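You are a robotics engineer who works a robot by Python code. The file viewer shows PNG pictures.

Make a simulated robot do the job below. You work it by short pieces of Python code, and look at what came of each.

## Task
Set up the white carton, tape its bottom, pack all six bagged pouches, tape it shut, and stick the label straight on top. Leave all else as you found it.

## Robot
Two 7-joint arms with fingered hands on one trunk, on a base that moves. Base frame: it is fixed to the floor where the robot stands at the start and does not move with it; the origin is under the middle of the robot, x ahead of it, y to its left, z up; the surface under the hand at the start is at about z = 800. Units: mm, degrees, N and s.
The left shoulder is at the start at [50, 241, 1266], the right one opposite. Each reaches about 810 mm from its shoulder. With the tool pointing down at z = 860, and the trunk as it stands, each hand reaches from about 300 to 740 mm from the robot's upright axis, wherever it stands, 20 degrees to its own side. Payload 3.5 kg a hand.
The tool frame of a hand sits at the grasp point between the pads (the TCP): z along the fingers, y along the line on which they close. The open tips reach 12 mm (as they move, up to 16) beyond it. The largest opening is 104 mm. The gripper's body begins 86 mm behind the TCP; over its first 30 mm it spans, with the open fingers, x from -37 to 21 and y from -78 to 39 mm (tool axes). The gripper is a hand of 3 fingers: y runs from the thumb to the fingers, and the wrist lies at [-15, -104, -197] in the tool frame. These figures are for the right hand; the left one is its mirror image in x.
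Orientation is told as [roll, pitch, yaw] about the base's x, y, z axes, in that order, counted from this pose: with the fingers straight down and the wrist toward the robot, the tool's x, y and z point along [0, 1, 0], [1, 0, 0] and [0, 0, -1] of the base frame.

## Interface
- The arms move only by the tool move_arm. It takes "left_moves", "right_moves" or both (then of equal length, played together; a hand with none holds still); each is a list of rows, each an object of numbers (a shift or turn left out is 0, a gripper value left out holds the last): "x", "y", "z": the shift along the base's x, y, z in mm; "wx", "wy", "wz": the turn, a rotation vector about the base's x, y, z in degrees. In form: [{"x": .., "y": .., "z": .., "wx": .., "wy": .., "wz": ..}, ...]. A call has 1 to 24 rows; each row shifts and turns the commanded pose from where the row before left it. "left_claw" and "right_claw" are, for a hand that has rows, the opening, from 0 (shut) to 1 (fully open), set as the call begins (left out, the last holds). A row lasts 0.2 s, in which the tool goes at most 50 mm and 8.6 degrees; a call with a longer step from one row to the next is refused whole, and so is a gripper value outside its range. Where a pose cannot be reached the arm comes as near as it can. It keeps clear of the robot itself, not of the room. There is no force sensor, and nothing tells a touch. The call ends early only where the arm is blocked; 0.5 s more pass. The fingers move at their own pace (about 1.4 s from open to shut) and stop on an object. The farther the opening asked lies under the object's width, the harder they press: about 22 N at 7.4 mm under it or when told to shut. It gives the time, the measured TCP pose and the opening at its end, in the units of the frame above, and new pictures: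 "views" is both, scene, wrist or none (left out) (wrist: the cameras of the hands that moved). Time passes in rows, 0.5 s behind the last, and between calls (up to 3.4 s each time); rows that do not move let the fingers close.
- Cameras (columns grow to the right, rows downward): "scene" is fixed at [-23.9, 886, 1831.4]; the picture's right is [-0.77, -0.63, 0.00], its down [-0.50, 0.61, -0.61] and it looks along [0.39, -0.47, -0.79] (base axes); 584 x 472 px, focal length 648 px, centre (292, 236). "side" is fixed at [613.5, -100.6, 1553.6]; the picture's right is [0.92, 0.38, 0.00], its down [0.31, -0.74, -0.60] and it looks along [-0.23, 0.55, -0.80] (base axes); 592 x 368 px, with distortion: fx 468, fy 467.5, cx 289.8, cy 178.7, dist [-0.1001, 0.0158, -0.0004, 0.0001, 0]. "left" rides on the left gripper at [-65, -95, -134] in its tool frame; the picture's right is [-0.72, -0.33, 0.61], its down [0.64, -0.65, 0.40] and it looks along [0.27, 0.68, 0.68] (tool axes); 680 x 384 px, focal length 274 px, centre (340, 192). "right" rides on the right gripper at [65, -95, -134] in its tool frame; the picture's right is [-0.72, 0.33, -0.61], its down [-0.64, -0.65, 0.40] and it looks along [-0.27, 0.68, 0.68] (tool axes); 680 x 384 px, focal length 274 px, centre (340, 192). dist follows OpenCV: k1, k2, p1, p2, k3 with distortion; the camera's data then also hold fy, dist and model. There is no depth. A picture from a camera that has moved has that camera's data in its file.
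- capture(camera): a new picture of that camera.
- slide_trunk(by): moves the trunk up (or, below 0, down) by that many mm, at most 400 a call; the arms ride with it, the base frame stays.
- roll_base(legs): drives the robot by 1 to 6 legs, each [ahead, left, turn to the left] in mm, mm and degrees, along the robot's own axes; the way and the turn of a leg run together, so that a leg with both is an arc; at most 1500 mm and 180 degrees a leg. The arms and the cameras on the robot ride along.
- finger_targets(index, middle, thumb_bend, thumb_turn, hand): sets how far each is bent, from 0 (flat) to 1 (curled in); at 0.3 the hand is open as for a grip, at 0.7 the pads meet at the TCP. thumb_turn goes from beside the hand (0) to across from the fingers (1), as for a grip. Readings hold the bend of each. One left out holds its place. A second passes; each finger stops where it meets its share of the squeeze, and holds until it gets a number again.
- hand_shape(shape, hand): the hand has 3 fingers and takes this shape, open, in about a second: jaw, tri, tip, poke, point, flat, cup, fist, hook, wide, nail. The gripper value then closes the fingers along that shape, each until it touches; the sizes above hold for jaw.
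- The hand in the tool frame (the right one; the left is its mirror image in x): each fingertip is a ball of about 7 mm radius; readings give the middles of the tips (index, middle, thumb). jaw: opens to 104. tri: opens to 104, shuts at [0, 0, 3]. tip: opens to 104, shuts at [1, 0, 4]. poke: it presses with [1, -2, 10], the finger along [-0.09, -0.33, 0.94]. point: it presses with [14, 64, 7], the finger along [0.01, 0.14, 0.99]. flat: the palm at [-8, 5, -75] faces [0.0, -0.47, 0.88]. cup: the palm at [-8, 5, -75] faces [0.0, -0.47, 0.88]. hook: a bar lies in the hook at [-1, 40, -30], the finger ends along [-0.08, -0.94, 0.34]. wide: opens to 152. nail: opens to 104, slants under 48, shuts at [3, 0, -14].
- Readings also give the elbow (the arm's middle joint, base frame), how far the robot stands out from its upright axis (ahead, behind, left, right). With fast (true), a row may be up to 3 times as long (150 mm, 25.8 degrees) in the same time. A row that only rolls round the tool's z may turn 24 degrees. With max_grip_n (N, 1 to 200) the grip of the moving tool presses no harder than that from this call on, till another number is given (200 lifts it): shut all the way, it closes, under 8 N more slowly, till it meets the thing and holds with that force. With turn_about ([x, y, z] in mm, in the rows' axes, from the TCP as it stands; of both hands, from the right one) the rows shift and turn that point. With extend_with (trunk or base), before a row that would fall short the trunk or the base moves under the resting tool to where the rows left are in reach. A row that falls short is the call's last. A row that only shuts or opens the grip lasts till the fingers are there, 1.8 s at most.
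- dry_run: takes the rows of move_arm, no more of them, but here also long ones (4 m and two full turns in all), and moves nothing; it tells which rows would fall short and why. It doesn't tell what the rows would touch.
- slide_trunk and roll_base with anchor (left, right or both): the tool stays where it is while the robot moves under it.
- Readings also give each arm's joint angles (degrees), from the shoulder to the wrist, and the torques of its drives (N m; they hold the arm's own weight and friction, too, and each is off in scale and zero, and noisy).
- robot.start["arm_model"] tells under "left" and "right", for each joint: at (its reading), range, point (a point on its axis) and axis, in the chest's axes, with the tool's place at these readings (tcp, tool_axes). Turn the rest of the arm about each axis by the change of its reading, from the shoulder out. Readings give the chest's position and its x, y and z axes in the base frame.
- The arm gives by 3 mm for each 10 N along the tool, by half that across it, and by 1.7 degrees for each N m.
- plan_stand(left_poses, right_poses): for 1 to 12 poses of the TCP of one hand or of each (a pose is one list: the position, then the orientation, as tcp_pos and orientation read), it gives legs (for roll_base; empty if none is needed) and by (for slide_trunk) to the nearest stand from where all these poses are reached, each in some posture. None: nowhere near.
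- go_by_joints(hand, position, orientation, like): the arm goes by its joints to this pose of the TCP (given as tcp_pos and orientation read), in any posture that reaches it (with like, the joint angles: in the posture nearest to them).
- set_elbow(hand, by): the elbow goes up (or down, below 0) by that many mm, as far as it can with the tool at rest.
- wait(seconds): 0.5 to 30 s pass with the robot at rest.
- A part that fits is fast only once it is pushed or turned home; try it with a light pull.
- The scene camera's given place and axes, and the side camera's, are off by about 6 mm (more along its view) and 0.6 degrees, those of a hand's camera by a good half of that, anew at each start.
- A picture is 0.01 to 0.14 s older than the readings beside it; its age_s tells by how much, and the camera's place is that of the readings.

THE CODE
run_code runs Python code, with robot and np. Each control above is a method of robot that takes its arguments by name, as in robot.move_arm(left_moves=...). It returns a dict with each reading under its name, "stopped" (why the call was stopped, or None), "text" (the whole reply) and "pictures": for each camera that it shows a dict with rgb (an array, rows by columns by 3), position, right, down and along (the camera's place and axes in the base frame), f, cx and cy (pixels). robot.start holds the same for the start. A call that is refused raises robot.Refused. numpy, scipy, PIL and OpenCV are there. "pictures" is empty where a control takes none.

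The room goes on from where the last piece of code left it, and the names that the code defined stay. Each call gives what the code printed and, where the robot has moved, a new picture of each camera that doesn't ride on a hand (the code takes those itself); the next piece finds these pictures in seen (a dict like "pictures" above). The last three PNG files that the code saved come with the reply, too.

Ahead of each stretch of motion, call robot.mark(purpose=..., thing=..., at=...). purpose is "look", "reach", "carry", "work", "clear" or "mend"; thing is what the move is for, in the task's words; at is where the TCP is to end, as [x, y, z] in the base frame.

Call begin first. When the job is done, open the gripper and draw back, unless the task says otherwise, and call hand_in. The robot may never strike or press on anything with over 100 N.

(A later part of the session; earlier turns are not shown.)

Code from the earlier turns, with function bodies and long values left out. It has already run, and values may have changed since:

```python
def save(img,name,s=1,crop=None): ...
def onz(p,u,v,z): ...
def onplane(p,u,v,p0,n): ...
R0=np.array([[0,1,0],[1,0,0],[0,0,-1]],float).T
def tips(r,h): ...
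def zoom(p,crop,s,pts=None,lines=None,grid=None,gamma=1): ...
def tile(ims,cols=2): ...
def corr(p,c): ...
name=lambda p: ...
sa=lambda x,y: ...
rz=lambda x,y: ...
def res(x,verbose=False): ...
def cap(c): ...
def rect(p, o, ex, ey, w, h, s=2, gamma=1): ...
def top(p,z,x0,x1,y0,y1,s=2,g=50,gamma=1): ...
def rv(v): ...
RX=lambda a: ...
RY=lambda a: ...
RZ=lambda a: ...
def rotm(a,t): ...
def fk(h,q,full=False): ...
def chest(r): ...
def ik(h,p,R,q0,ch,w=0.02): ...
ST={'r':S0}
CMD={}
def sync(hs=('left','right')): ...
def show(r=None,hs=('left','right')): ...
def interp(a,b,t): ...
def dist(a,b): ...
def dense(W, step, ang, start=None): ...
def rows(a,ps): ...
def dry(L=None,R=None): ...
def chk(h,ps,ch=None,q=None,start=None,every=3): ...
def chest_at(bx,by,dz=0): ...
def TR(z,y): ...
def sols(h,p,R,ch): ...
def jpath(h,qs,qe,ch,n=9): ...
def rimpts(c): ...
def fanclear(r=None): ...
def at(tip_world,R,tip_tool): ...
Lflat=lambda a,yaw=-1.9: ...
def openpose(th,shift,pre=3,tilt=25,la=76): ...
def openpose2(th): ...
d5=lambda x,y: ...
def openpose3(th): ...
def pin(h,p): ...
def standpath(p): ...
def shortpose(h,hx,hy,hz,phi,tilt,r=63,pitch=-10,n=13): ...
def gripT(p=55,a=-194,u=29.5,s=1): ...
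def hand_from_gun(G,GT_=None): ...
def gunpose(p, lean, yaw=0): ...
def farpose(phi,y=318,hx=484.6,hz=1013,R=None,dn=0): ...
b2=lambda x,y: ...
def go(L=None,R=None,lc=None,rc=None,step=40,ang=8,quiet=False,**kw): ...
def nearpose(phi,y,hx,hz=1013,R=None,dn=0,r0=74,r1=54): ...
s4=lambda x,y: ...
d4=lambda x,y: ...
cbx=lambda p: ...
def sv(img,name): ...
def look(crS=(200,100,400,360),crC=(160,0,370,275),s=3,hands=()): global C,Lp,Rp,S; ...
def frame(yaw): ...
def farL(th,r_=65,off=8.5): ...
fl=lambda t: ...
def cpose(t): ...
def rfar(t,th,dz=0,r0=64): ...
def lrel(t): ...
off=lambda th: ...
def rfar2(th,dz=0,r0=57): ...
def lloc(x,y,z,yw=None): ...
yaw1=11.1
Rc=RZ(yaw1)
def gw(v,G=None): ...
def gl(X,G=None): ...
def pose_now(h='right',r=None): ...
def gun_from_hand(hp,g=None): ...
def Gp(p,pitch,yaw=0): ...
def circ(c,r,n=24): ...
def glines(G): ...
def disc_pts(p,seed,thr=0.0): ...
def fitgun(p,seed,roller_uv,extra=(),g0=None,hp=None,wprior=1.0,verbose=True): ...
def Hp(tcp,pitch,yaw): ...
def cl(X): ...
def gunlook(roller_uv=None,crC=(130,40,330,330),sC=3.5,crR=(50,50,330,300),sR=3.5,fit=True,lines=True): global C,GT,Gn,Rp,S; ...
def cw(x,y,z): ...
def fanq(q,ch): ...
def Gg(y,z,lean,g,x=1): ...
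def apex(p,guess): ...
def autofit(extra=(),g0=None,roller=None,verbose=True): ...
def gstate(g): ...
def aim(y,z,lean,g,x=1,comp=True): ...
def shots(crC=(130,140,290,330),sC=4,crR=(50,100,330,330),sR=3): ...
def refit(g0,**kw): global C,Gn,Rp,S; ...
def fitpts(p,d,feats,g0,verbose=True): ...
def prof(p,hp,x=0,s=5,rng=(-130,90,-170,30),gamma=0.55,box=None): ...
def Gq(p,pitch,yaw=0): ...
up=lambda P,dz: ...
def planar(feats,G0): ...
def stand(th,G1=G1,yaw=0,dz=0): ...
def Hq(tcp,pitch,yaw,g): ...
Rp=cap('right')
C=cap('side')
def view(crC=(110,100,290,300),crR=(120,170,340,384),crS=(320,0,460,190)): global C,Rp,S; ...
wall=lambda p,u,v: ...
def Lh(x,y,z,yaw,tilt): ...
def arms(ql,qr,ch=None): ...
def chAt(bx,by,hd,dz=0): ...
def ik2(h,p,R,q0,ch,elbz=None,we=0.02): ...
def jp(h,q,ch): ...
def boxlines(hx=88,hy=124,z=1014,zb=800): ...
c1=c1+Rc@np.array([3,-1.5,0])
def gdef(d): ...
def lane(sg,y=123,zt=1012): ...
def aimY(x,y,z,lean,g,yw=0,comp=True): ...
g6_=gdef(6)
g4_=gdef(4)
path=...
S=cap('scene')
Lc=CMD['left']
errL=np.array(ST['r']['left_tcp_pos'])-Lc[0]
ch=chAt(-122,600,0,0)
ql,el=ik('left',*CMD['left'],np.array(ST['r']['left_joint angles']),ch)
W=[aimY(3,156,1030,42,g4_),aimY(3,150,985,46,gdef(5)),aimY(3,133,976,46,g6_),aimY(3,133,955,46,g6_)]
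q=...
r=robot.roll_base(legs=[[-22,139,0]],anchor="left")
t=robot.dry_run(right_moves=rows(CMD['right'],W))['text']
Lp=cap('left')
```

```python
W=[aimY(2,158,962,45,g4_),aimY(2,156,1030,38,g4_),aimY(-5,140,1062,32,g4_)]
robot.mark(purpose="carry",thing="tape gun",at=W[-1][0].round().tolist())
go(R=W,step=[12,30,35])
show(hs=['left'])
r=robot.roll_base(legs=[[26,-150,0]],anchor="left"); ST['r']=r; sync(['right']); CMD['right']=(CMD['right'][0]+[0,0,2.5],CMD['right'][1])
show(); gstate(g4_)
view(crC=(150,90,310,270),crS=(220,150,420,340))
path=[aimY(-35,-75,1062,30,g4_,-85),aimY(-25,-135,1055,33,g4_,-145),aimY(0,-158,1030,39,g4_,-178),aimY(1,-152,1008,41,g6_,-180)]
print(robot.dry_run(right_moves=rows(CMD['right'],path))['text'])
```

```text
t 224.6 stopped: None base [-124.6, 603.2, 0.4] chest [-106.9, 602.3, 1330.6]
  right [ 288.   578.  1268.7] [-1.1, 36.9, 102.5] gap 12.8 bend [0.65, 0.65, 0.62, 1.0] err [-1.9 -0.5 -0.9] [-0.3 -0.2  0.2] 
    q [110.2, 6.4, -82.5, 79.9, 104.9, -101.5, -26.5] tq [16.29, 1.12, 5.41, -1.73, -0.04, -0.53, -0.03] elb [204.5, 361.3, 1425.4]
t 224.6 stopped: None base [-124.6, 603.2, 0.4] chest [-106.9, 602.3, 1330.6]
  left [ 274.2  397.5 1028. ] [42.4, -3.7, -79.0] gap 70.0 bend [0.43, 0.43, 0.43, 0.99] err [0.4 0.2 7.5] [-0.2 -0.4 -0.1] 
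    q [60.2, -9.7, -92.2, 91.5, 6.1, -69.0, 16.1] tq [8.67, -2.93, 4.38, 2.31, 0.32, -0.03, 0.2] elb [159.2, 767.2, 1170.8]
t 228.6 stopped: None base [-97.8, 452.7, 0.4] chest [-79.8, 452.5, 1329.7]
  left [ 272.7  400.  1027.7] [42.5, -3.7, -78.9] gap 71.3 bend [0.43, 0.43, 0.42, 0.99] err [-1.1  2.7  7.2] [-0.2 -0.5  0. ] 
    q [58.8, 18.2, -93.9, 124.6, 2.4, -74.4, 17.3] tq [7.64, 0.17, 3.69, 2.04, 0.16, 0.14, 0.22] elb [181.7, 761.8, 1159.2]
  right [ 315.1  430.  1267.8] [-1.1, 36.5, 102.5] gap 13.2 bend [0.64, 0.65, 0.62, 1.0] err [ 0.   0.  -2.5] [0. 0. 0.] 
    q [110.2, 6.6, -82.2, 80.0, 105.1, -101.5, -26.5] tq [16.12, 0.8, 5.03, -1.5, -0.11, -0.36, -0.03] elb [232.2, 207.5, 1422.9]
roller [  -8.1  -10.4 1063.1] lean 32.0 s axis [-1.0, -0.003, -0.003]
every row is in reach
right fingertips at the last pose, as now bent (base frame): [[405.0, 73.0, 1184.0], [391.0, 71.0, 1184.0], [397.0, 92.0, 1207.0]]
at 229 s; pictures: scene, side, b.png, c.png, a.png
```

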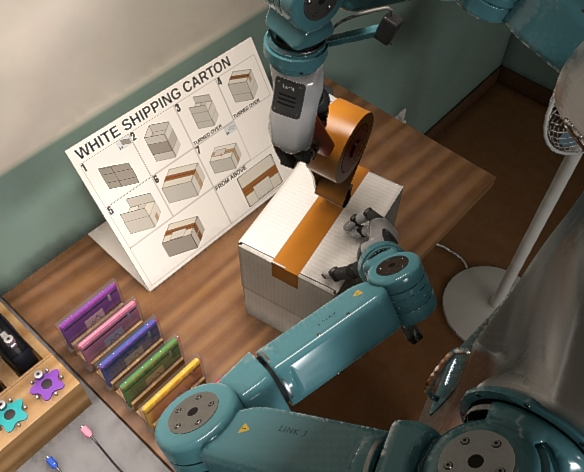

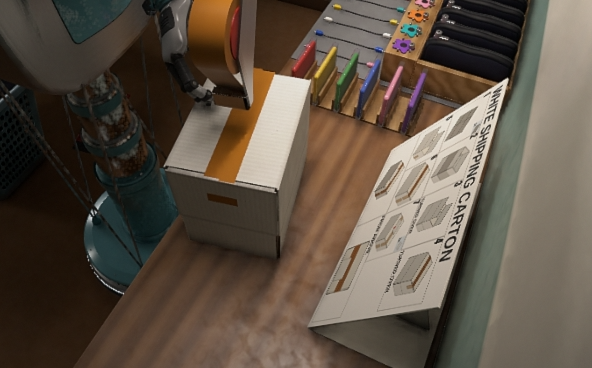

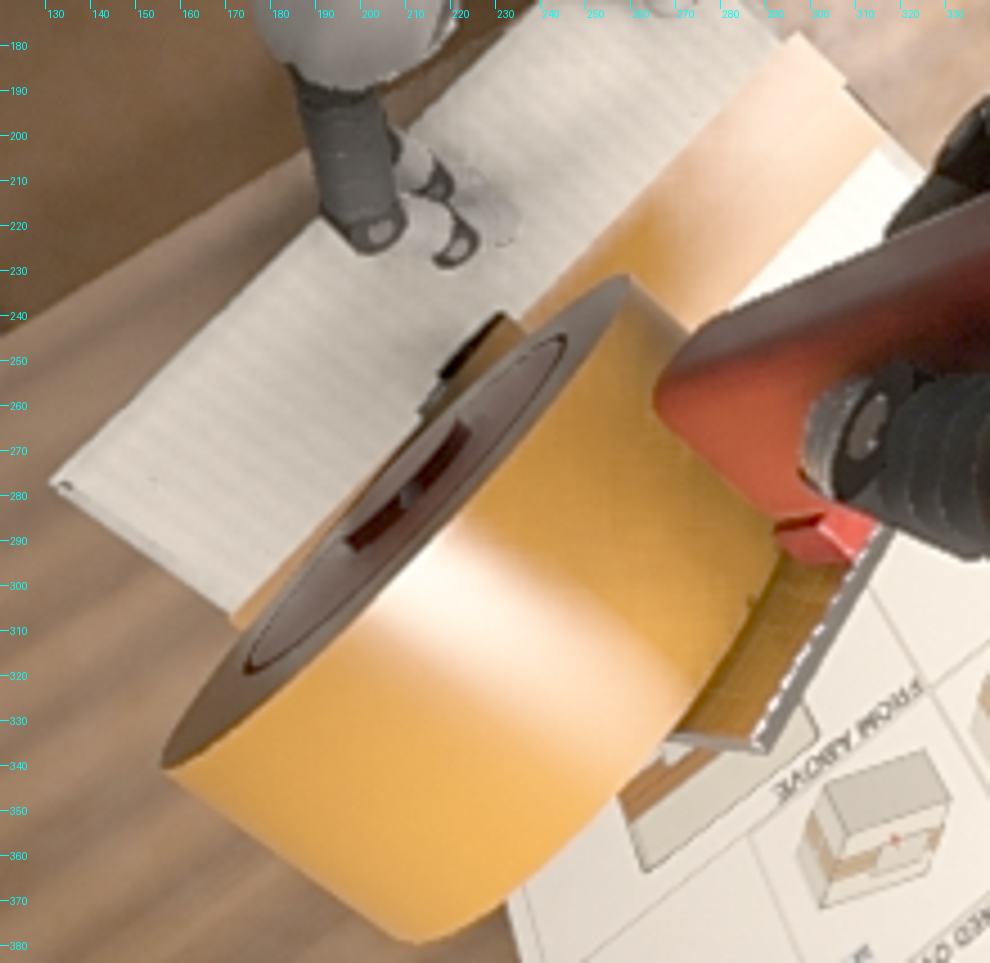

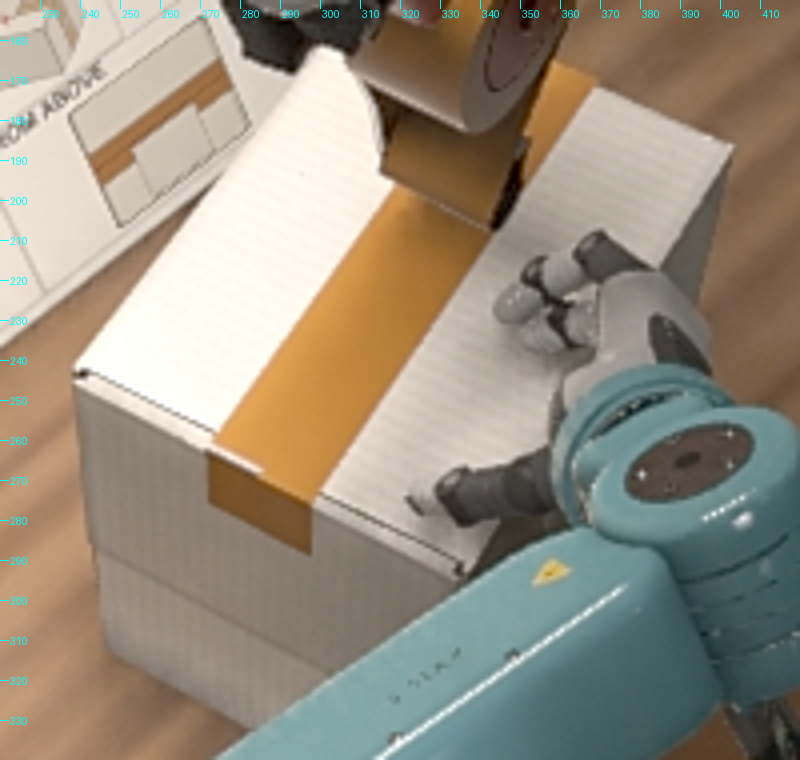

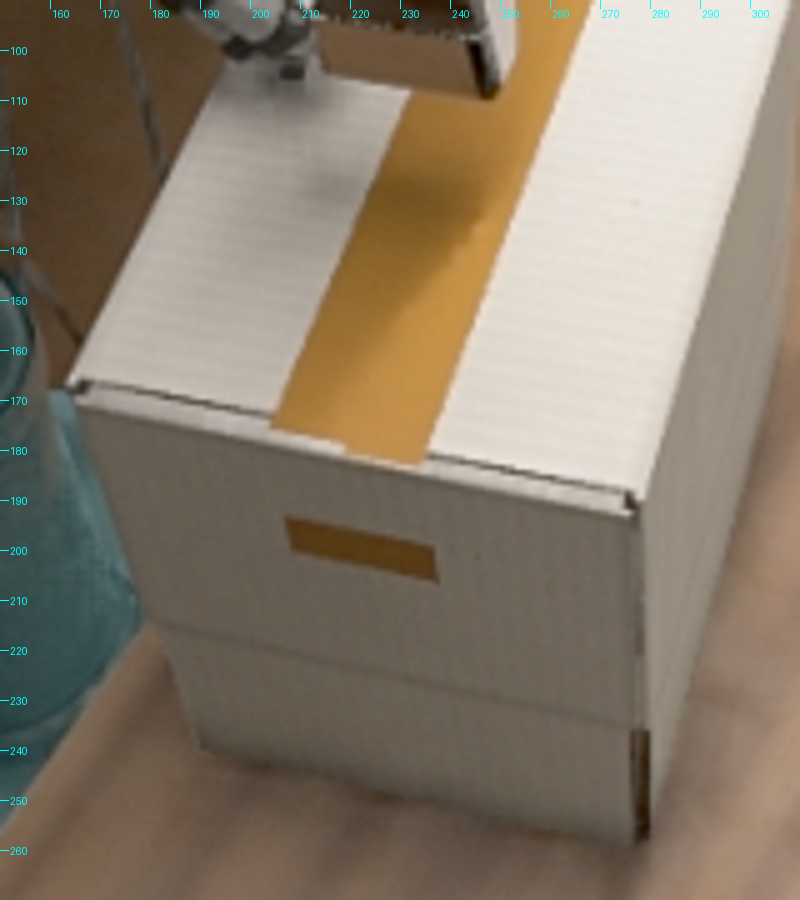

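```python
print([cl(t).round(1) for t in tips(ST['r'],'left')])
nrm=Rc[:,1]
for uv in [(298,275.3),(298,288.3),(272.2,262.3),(272.2,275.5)]: print(cl(onplane(S,*uv,cw(0,120,900),nrm)).round(1))
for uv in [(207,193.3),(208,199.5),(236.7,199.3),(237.5,206.3),(163,170),(277,193),(277,236)]: print(cl(onplane(C,*uv,cw(0,-124,900),nrm)).round(1))
print([cl(onz(S,u,v,1014)).round(1).tolist() for u,v in [(238.3,243),(403.3,186),(336,291)]],[cl(onz(C,u,v,1014)).round(1).tolist() for u,v in [(163,167),(279,190)]])
ch=chest(ST['r']);q=np.array(ST['r']['right_joint angles']);ql=np.array(ST['r']['left_joint angles'])
path=[aimY(-35,-75,1062,30,g4_,-85),aimY(-25,-135,1055,35,g4_,-145),aimY(-2,-150,1035,44,g4_,-178),aimY(-2,-146,1012,47,g6_,-180),aimY(-2,-134,1005,47,g6_,-180),aimY(-2,-134,936,48,g6_,-180)]
for P_ in dense({'right':path},60,15)['right']:
    q,e=ik('right',*P_,q,ch)
    if any(np.allclose(P_[0],w[0]) for w in path): print('   ',P_[0].round(),q.round(),'%.1f'%e,jp('right',q,ch),arms(ql,q,ch)[0])
print(robot.dry_run(right_moves=rows(CMD['right'],path))['text'])
```

```text
[array([ -60.8,   19.8, 1023.4]), array([ -48.7,   21.2, 1035.2]), array([ -57.5,  105.6, 1022.5])]
[ -15.5  120.  1009. ]
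[-16.2 120.  972.7]
[  29.1  120.  1012.1]
[ 29.7 120.  974.9]
[ -24.6 -124.   974.3]
[ -25.5 -124.   957.3]
[  21.8 -124.   971.5]
[  21.2 -124.   952. ]
[ -85.8 -124.  1016.9]
[  84.5 -124.  1005.7]
[  81.9 -124.   880.6]
[[92.2, 115.1, 1014.0], [-86.7, -117.6, 1014.0], [-78.9, 120.1, 1014.0]] [[-89.2, -116.7, 1014.0], [87.6, -124.0, 1014.0]]
    [ 407.  297. 1273.] [ 121.   20. -108.   62.  115.  -93.   22.] 0.0 (array([ 206.,  137., 1457.]), array([ 435.,  294., 1495.])) 294.0
    [ 423.  142. 1257.] [ 120.   37. -114.   56.  113.  -98.   58.] 0.0 (array([ 176.,   51., 1435.]), array([ 448.,  102., 1476.])) 367.0
    [ 404.   71. 1218.] [ 116.   53. -111.   62.  114.  -96.   83.] 0.0 (array([ 133.,  -13., 1399.]), array([ 411.,   -8., 1427.])) 367.0
    [ 400.   65. 1188.] [ 110.   56. -108.   61.  117.  -94.   81.] 0.0 (array([ 129.,  -21., 1377.]), array([ 408.,  -32., 1389.])) 367.0
    [ 398.   77. 1181.] [ 109.   57. -107.   64.  116.  -93.   84.] 0.0 (array([ 126.,  -24., 1373.]), array([ 406.,  -20., 1382.])) 367.0
    [ 399.   74. 1110.] [  97.   58. -102.   64.  113.  -86.   81.] 0.0 (array([ 129.,  -26., 1337.]), array([ 407.,  -27., 1309.])) 358.0
every row is in reach
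right fingertips at the last pose, as now bent (base frame): [[403.0, 70.0, 1094.0], [389.0, 68.0, 1095.0], [395.0, 86.0, 1120.0]]
at 229 s; pictures: scene, side
```

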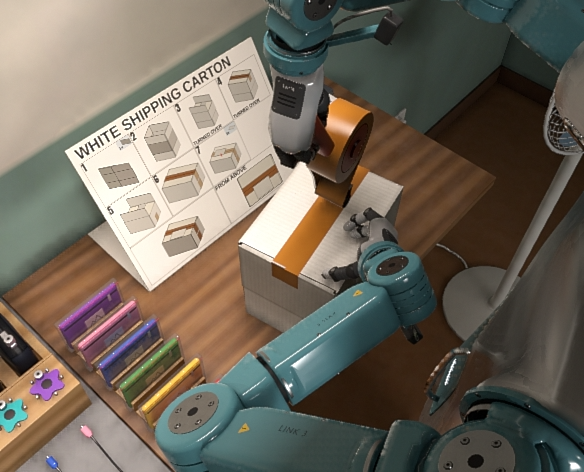

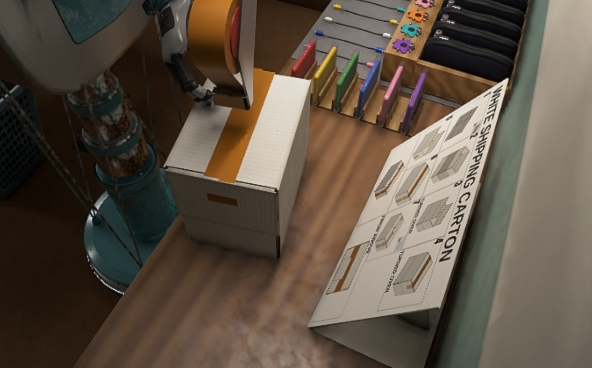

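```python
c1=c1+Rc@np.array([2,-1.5,0]); yaw1-=1.8; Rc=RZ(yaw1)
sync(['left']); Ld=(CMD['left'][0]+[0,0,-4.5],CMD['left'][1])
path=[aimY(-35,-75,1062,30,g4_,-85),aimY(-25,-135,1055,35,g4_,-145),aimY(-3,-152,1035,44,g4_,-178),aimY(-3,-146,1009,47,g6_,-180)]
robot.mark(purpose="carry",thing="tape gun",at=path[-1][0].round().tolist())
go(L=[Ld]*4,R=path,step=[45,45,35,18])
print([cl(t).round(1) for t in tips(ST['r'],'left')]); print(fanclear())
G=gun_from_hand(pose_now(),g6_); print(cl(G[0]))
view(crC=(150,90,310,270),crS=(280,90,440,250))
save(zoom(C,(150,90,310,270),5,gamma=0.6,lines=glines(G)+lane(-1)),'a.png');save(zoom(Rp,(120,170,340,384),4.5,gamma=0.6,lines=glines(G)+lane(-1)),'b.png');save(zoom(S,(280,60,440,220),5,gamma=0.6,lines=glines(G)+lane(-1)),'c.png')
```

```text
t 234.9 stopped: None base [-97.8, 452.6, 0.4] chest [-81.6, 453.9, 1331.2]
  left [ 273.3  400.  1027.8] [42.7, -3.0, -79.0] gap 71.5 bend [0.43, 0.43, 0.42, 0.99] err [0.6 0.  4.6] [ 0.7 -0.1 -0.1] 
    q [58.8, 17.8, -94.1, 124.2, 2.5, -74.7, 17.0] tq [6.34, 0.77, 2.62, 1.3, 0.72, -0.05, 0.42] elb [182.3, 760.2, 1162.4]
  right [ 392.3   61.9 1182.7] [-0.4, 53.5, -79.2] gap 14.1 bend [0.64, 0.65, 0.62, 1.0] err [-0.4 -0.2 -2.4] [-0.1  0.1 -0.2] 
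    q [102.1, 59.7, -94.0, 64.6, 108.9, -97.2, 86.1] tq [14.05, -0.68, 6.45, -0.41, 1.02, 0.09, -0.02] elb [118.1, -32.1, 1356.3]
[array([ -62.9,   19.2, 1023. ]), array([ -50.9,   20.9, 1034.8]), array([ -61.9,  105.3, 1023.5])]
288
[  -3.2 -146.3 1009.5]
at 235 s; pictures: scene, side, a.png, b.png, c.png
```

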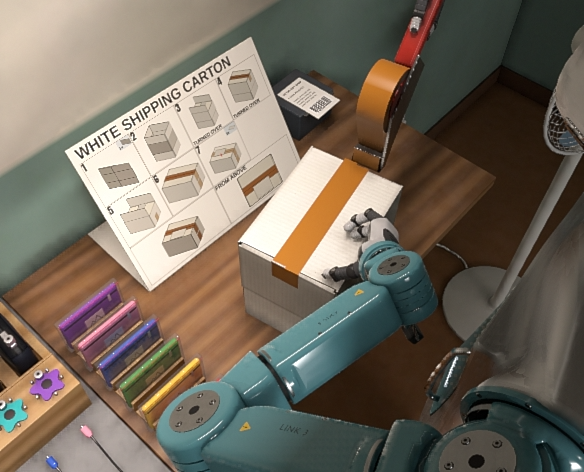

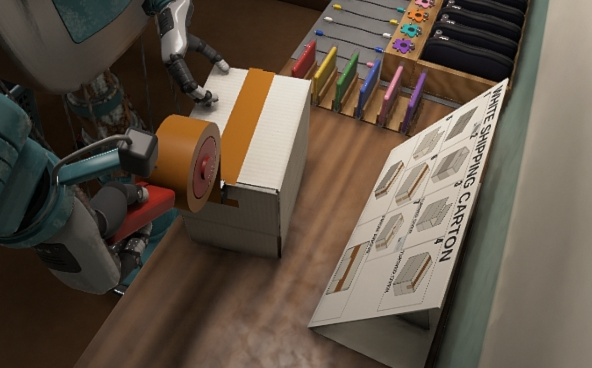

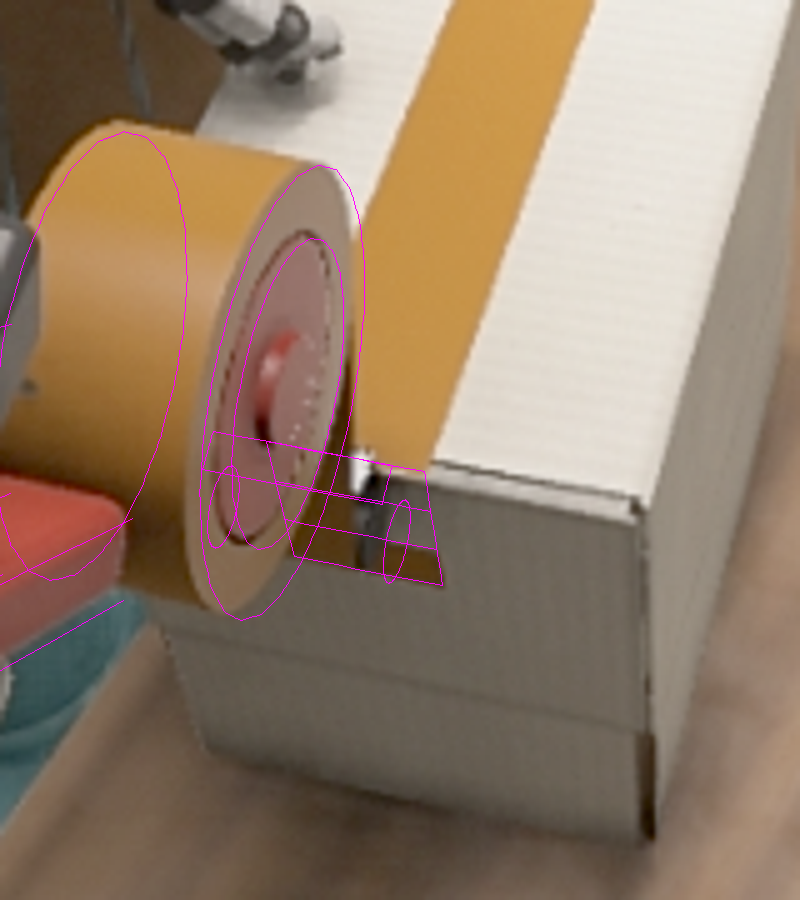

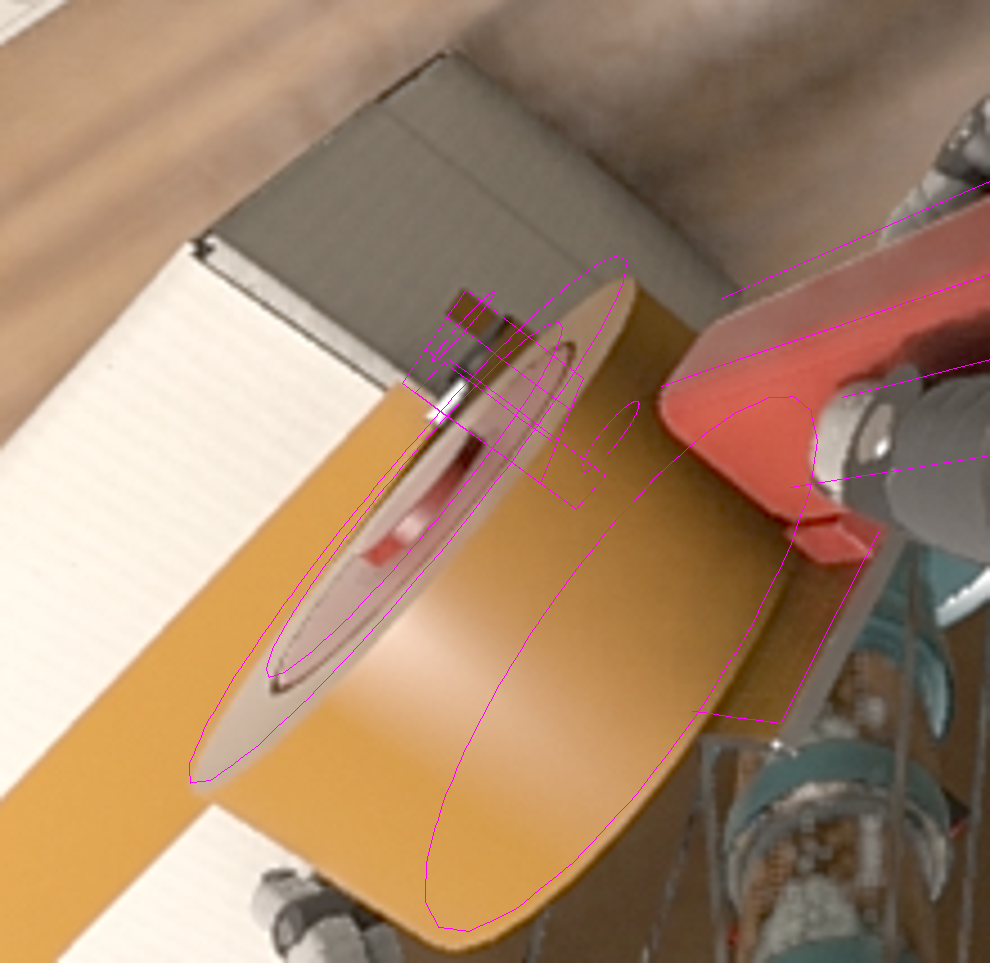

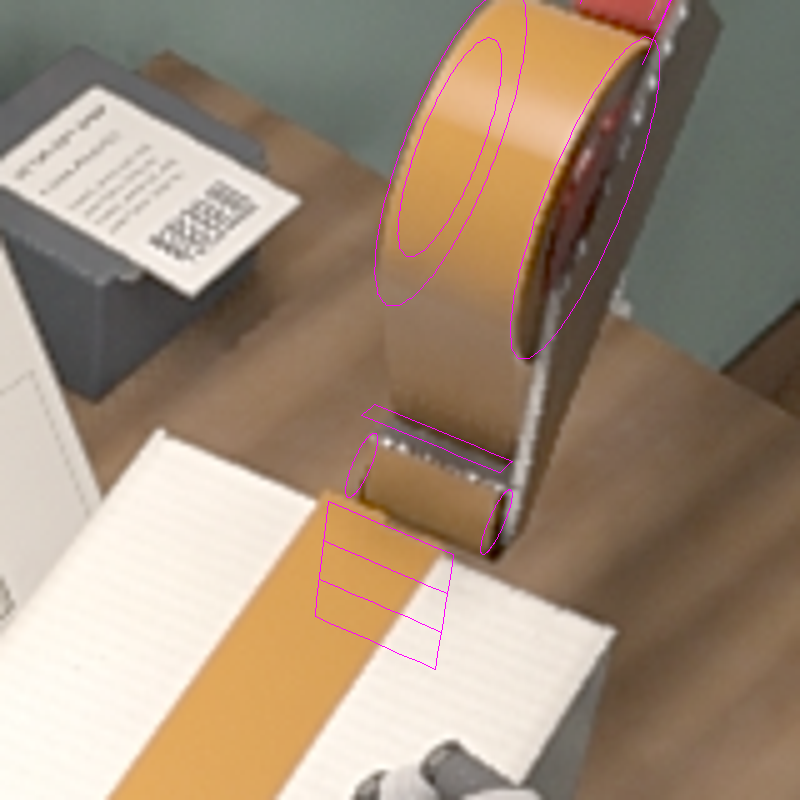

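```python
W=[aimY(6,-141,1006,47,g6_,-180),aimY(6,-132,1004,47,g6_,-180)]
robot.mark(purpose="work",thing="bottom tape",at=W[-1][0].round().tolist())
go(R=W,step=[12,9]); show(hs=['left'])
def v2():
    global Rp,C,S
    Rp=cap('right');C=cap('side');S=cap('scene')
    save(zoom(C,(170,140,290,250),8,gamma=0.6),'a.png');save(zoom(Rp,(170,200,270,300),8,gamma=0.6),'b.png');save(zoom(S,(320,110,420,210),8,gamma=0.6),'c.png')
v2()
```

```text
t 235.9 stopped: None base [-97.8, 452.6, 0.4] chest [-81.6, 453.7, 1331.1]
  right [ 400.    75.6 1177.9] [-0.1, 53.0, -78.9] gap 14.2 bend [0.64, 0.64, 0.62, 1.0] err [ 0.7 -1.8 -2.2] [-0.5 -0.2 -0.1] 
    q [101.2, 58.2, -93.7, 65.3, 108.6, -95.8, 87.9] tq [14.22, -2.36, 6.7, 0.23, 1.41, 0.23, 0.06] elb [123.7, -26.6, 1354.2]
t 235.9 stopped: None base [-97.8, 452.6, 0.4] chest [-81.6, 453.7, 1331.1]
  left [ 273.4  400.1 1027.5] [42.7, -3.0, -79.0] gap 69.8 bend [0.43, 0.43, 0.43, 0.99] err [0.7 0.1 4.3] [ 0.7 -0.1 -0.1] 
    q [58.8, 17.9, -94.1, 124.2, 2.5, -74.7, 17.0] tq [6.46, 0.99, 2.8, 1.64, 0.63, 0.25, 0.41] elb [182.3, 760.2, 1162.4]
at 236 s; pictures: scene, side, a.png, b.png, c.png
```

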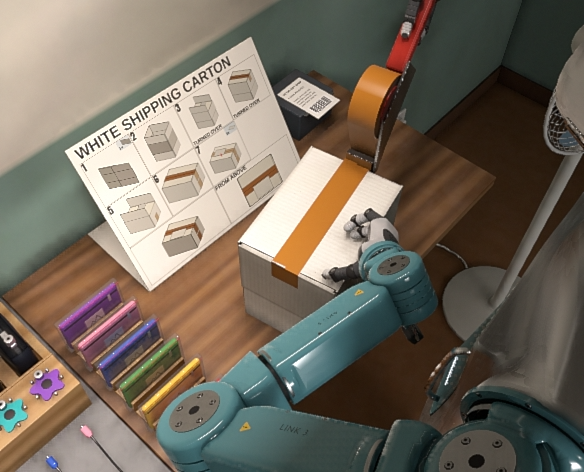

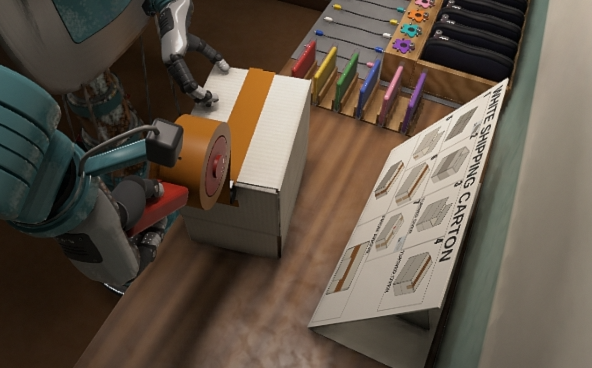

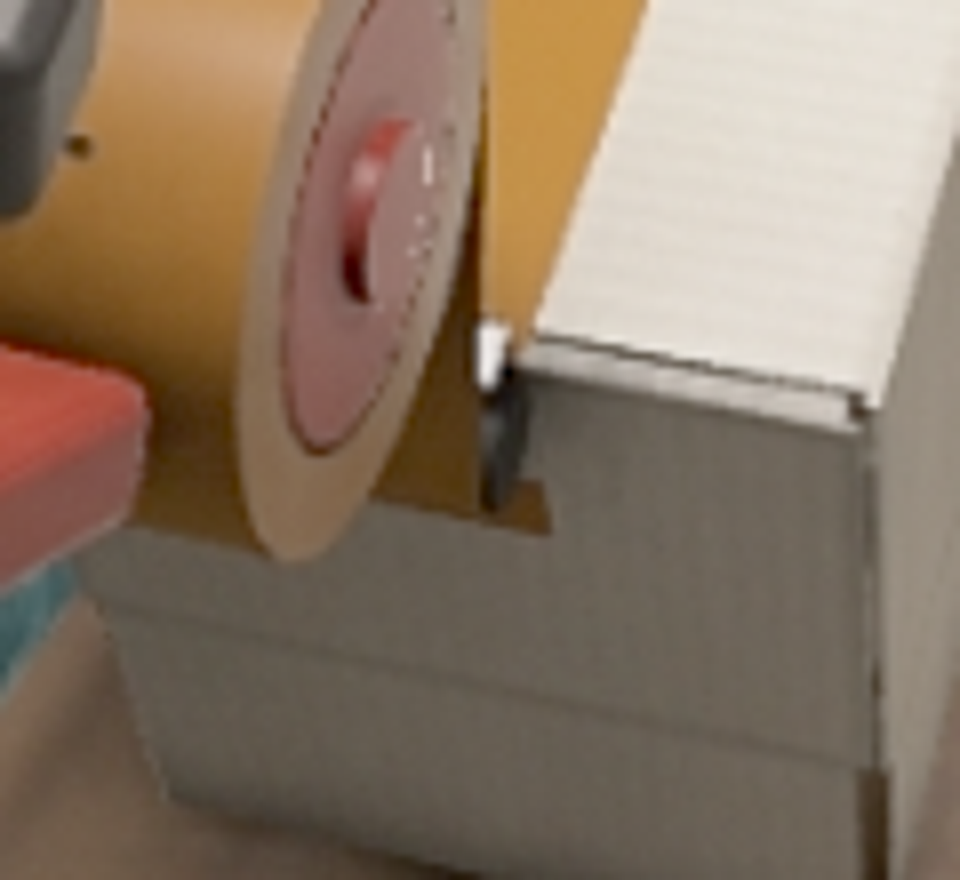

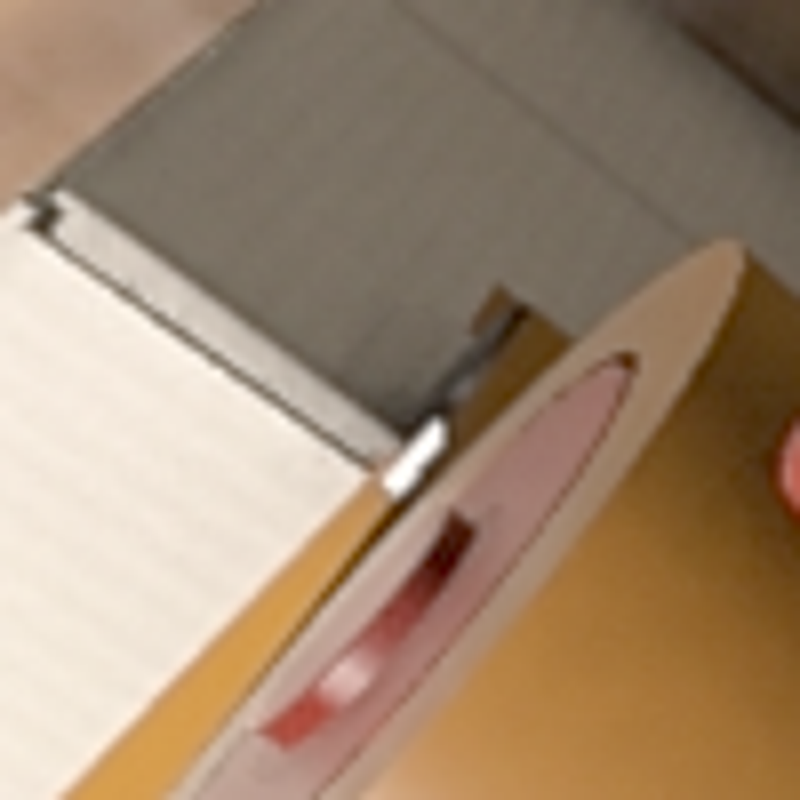

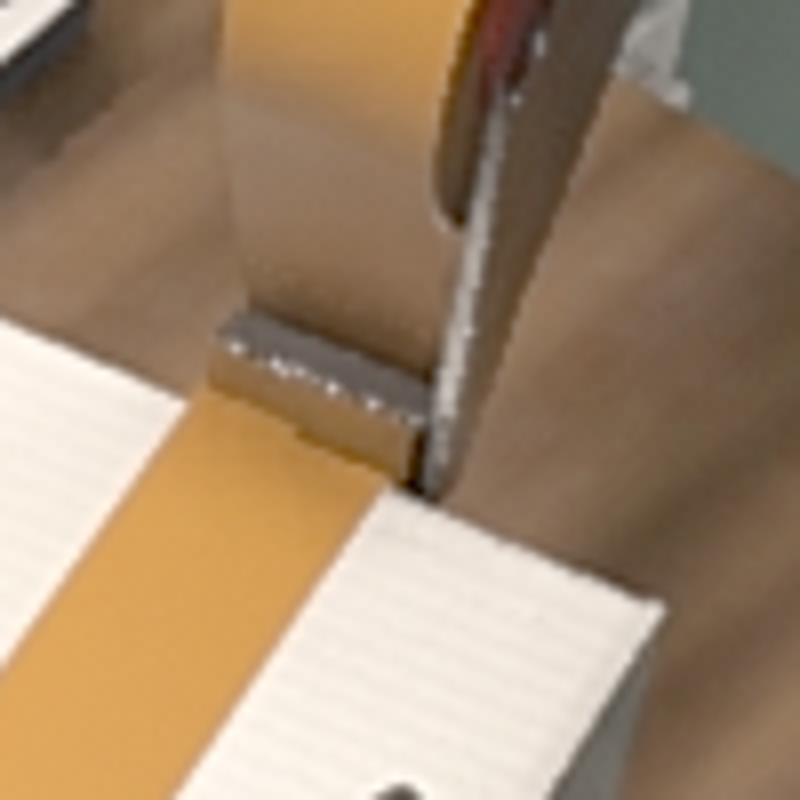

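```python
go(R=[aimY(8,-126.5,1004,47,g6_,-180)],step=9); show(hs=['left']); v2()
```

```text
t 236.6 stopped: None base [-97.8, 452.6, 0.4] chest [-81.7, 453.7, 1331.6]
  right [ 401.8   81.7 1178.2] [0.0, 52.6, -78.9] gap 14.2 bend [0.63, 0.64, 0.62, 1.0] err [ 1.4 -1.5 -1.9] [-0.9 -0.3 -0.2] 
    q [102.7, 57.9, -96.2, 66.3, 109.5, -94.6, 88.8] tq [15.31, -2.7, 6.75, 0.14, 1.9, 0.16, -0.01] elb [125.9, -28.4, 1357.7]
t 236.6 stopped: None base [-97.8, 452.6, 0.4] chest [-81.7, 453.7, 1331.6]
  left [ 273.7  400.6 1027.4] [42.7, -3.1, -78.7] gap 69.4 bend [0.43, 0.43, 0.44, 0.99] err [1.  0.6 4.2] [ 0.6 -0.1  0.2] 
    q [58.7, 18.0, -94.2, 124.2, 2.2, -74.5, 17.1] tq [6.2, 0.39, 2.73, 1.79, 0.64, 0.41, 0.38] elb [182.2, 763.1, 1162.1]
at 237 s; pictures: scene, side, a.png, b.png, c.png
```

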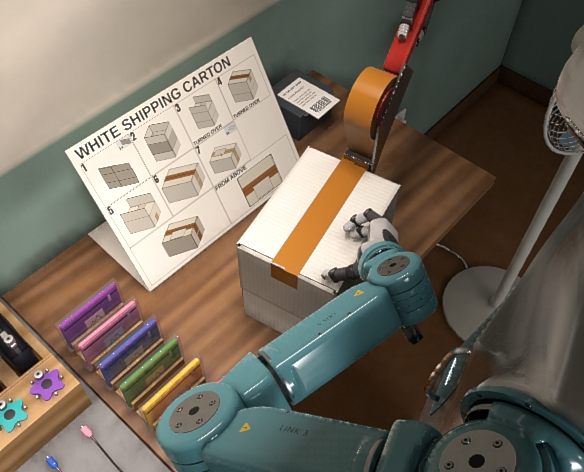

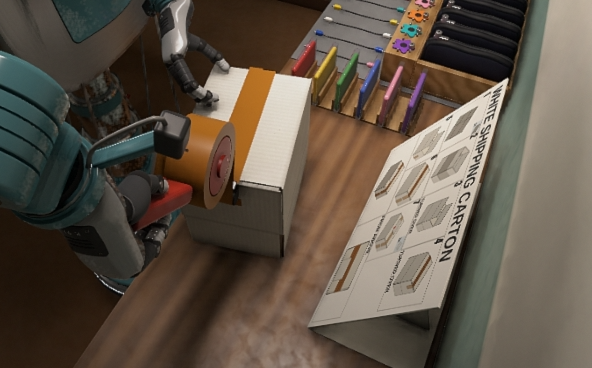

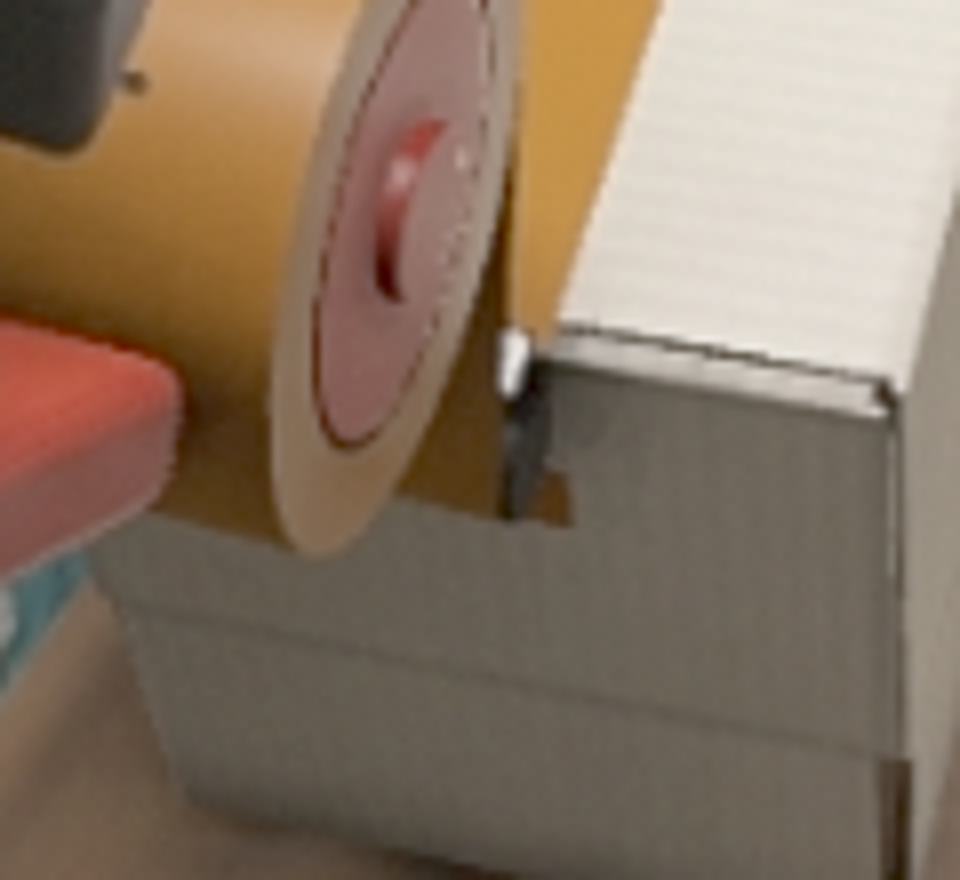

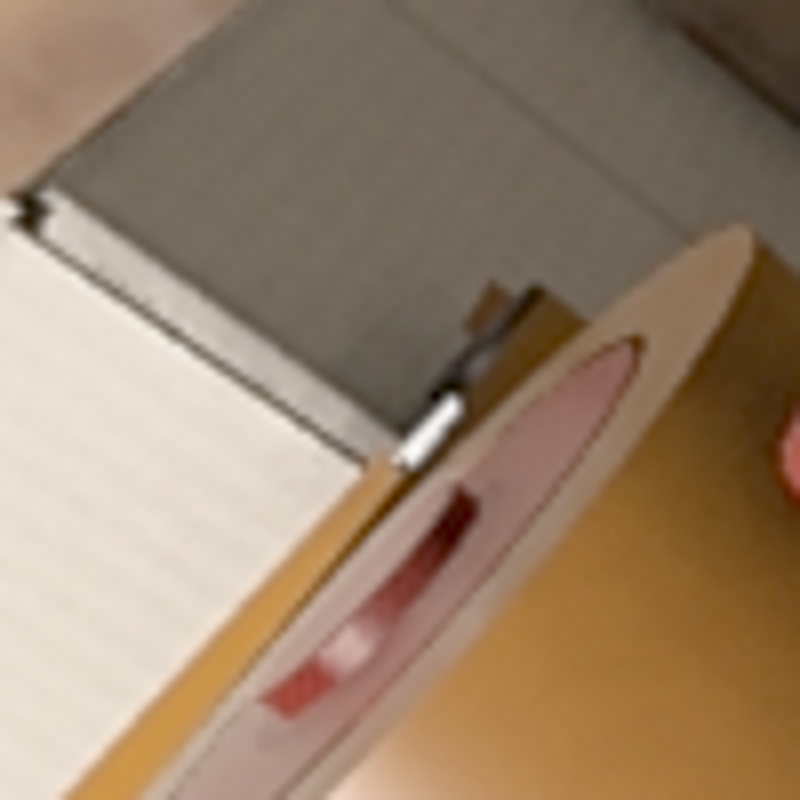

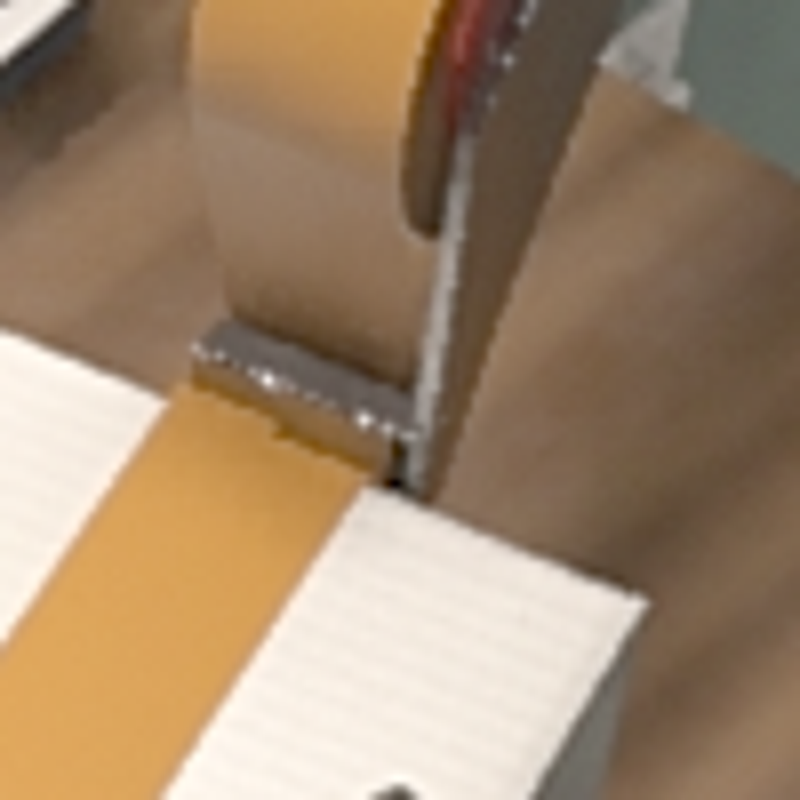

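```python
ftl=np.array(ST['r']['left_fingertips']); print(ftl)
def braceL(xm,ywall,ztop,tilt=15,ang=23):
    R=Rc@RY(-tilt)@RX(-ang)@RZ(-90)@R0
    t=ftl@(Rc.T@R).T   # local offsets
    p=np.array([xm-t[2,0],ywall+7-t[2,1],ztop+7-t[:2,2].min()])
    return (cw(*p),R),t+p
B,t=braceL(-2,124,1015); print(cl(B[0]),t.round(1))
Wl=[(CMD['left'][0]+[0,0,16],CMD['left'][1]),interp((CMD['left'][0]+[0,0,40],CMD['left'][1]),(B[0]+Rc@[0,25,30],B[1]),0.6),(B[0]+Rc@[0,16,10],B[1])]
for w in Wl: print(np.round([cl(w[0]+w[1]@f) for f in ftl]).tolist())
chk('left',Wl,every=2); dry(L=Wl)
robot.mark(purpose="mend",thing="carton",at=B[0].round().tolist())
go(L=Wl,step=[16,30,25])
print([cl(t).round(1) for t in tips(ST['r'],'left')])
S=cap('scene');C=cap('side');Lp=cap('left')
save(zoom(S,(220,130,420,340),5,lines=boxlines(),grid=10),'a.png');save(zoom(C,(150,50,330,270),4.5,lines=boxlines(),grid=10),'b.png');save(zoom(Lp,(300,100,680,384),3,lines=boxlines(),grid=20),'c.png')
```

```text
[[ -5.1  41.2   4.3]
 [ 11.2  42.    3.8]
 [ -0.4 -44.2   3.3]]
[  -6.9   91.6 1011.6] [[ -14.9   52.  1022. ]
 [   0.6   51.5 1027. ]
 [  -2.   131.   991.9]]
[[-63.0, 21.0, 1035.0], [-51.0, 21.0, 1047.0], [-63.0, 106.0, 1034.0]]
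[[-35.0, 54.0, 1055.0], [-21.0, 54.0, 1062.0], [-25.0, 137.0, 1036.0]]
[[-15.0, 68.0, 1032.0], [1.0, 67.0, 1037.0], [-2.0, 147.0, 1002.0]]
l 0 [ 273.  400. 1039.] [ 59.  18. -92. 126.   4. -75.  16.] e0.0 elb [ 181.  763. 1165.]
l 2 [ 301.  438. 1050.] [ 64.  36. -86. 123.  30. -42.  10.] e0.0 elb [ 165.  852. 1209.]
l 3 [ 321.  454. 1022.] [  81.   38. -109.  109.   50.   -8.    6.] e0.0 elb [ 181.  862. 1271.]
every row is in reach
left fingertips at the last pose, as now bent (base frame): [[320.0, 413.0, 1033.0], [336.0, 415.0, 1037.0], [321.0, 493.0, 1003.0]]
t 239.1 stopped: None base [-97.8, 452.6, 0.4] chest [-81.1, 453.9, 1331.5]
  left [ 319.5  452.5 1021.8] [16.2, -21.7, -86.9] gap 69.5 bend [0.43, 0.43, 0.43, 0.99] err [-1.8 -1.3  0.2] [0.5 0.1 0.1] 
    q [76.1, 39.7, -102.3, 110.3, 59.2, -12.9, -6.4] tq [11.17, 1.71, 6.33, 1.94, 0.05, 0.77, 0.02] elb [176.0, 867.2, 1248.9]
[array([ -18.5,   67. , 1032.1]), array([  -1.4,   66.4, 1036.8]), array([  -4.1,  145.7, 1003.4])]
at 239 s; pictures: scene, side, a.png, b.png, c.png
```

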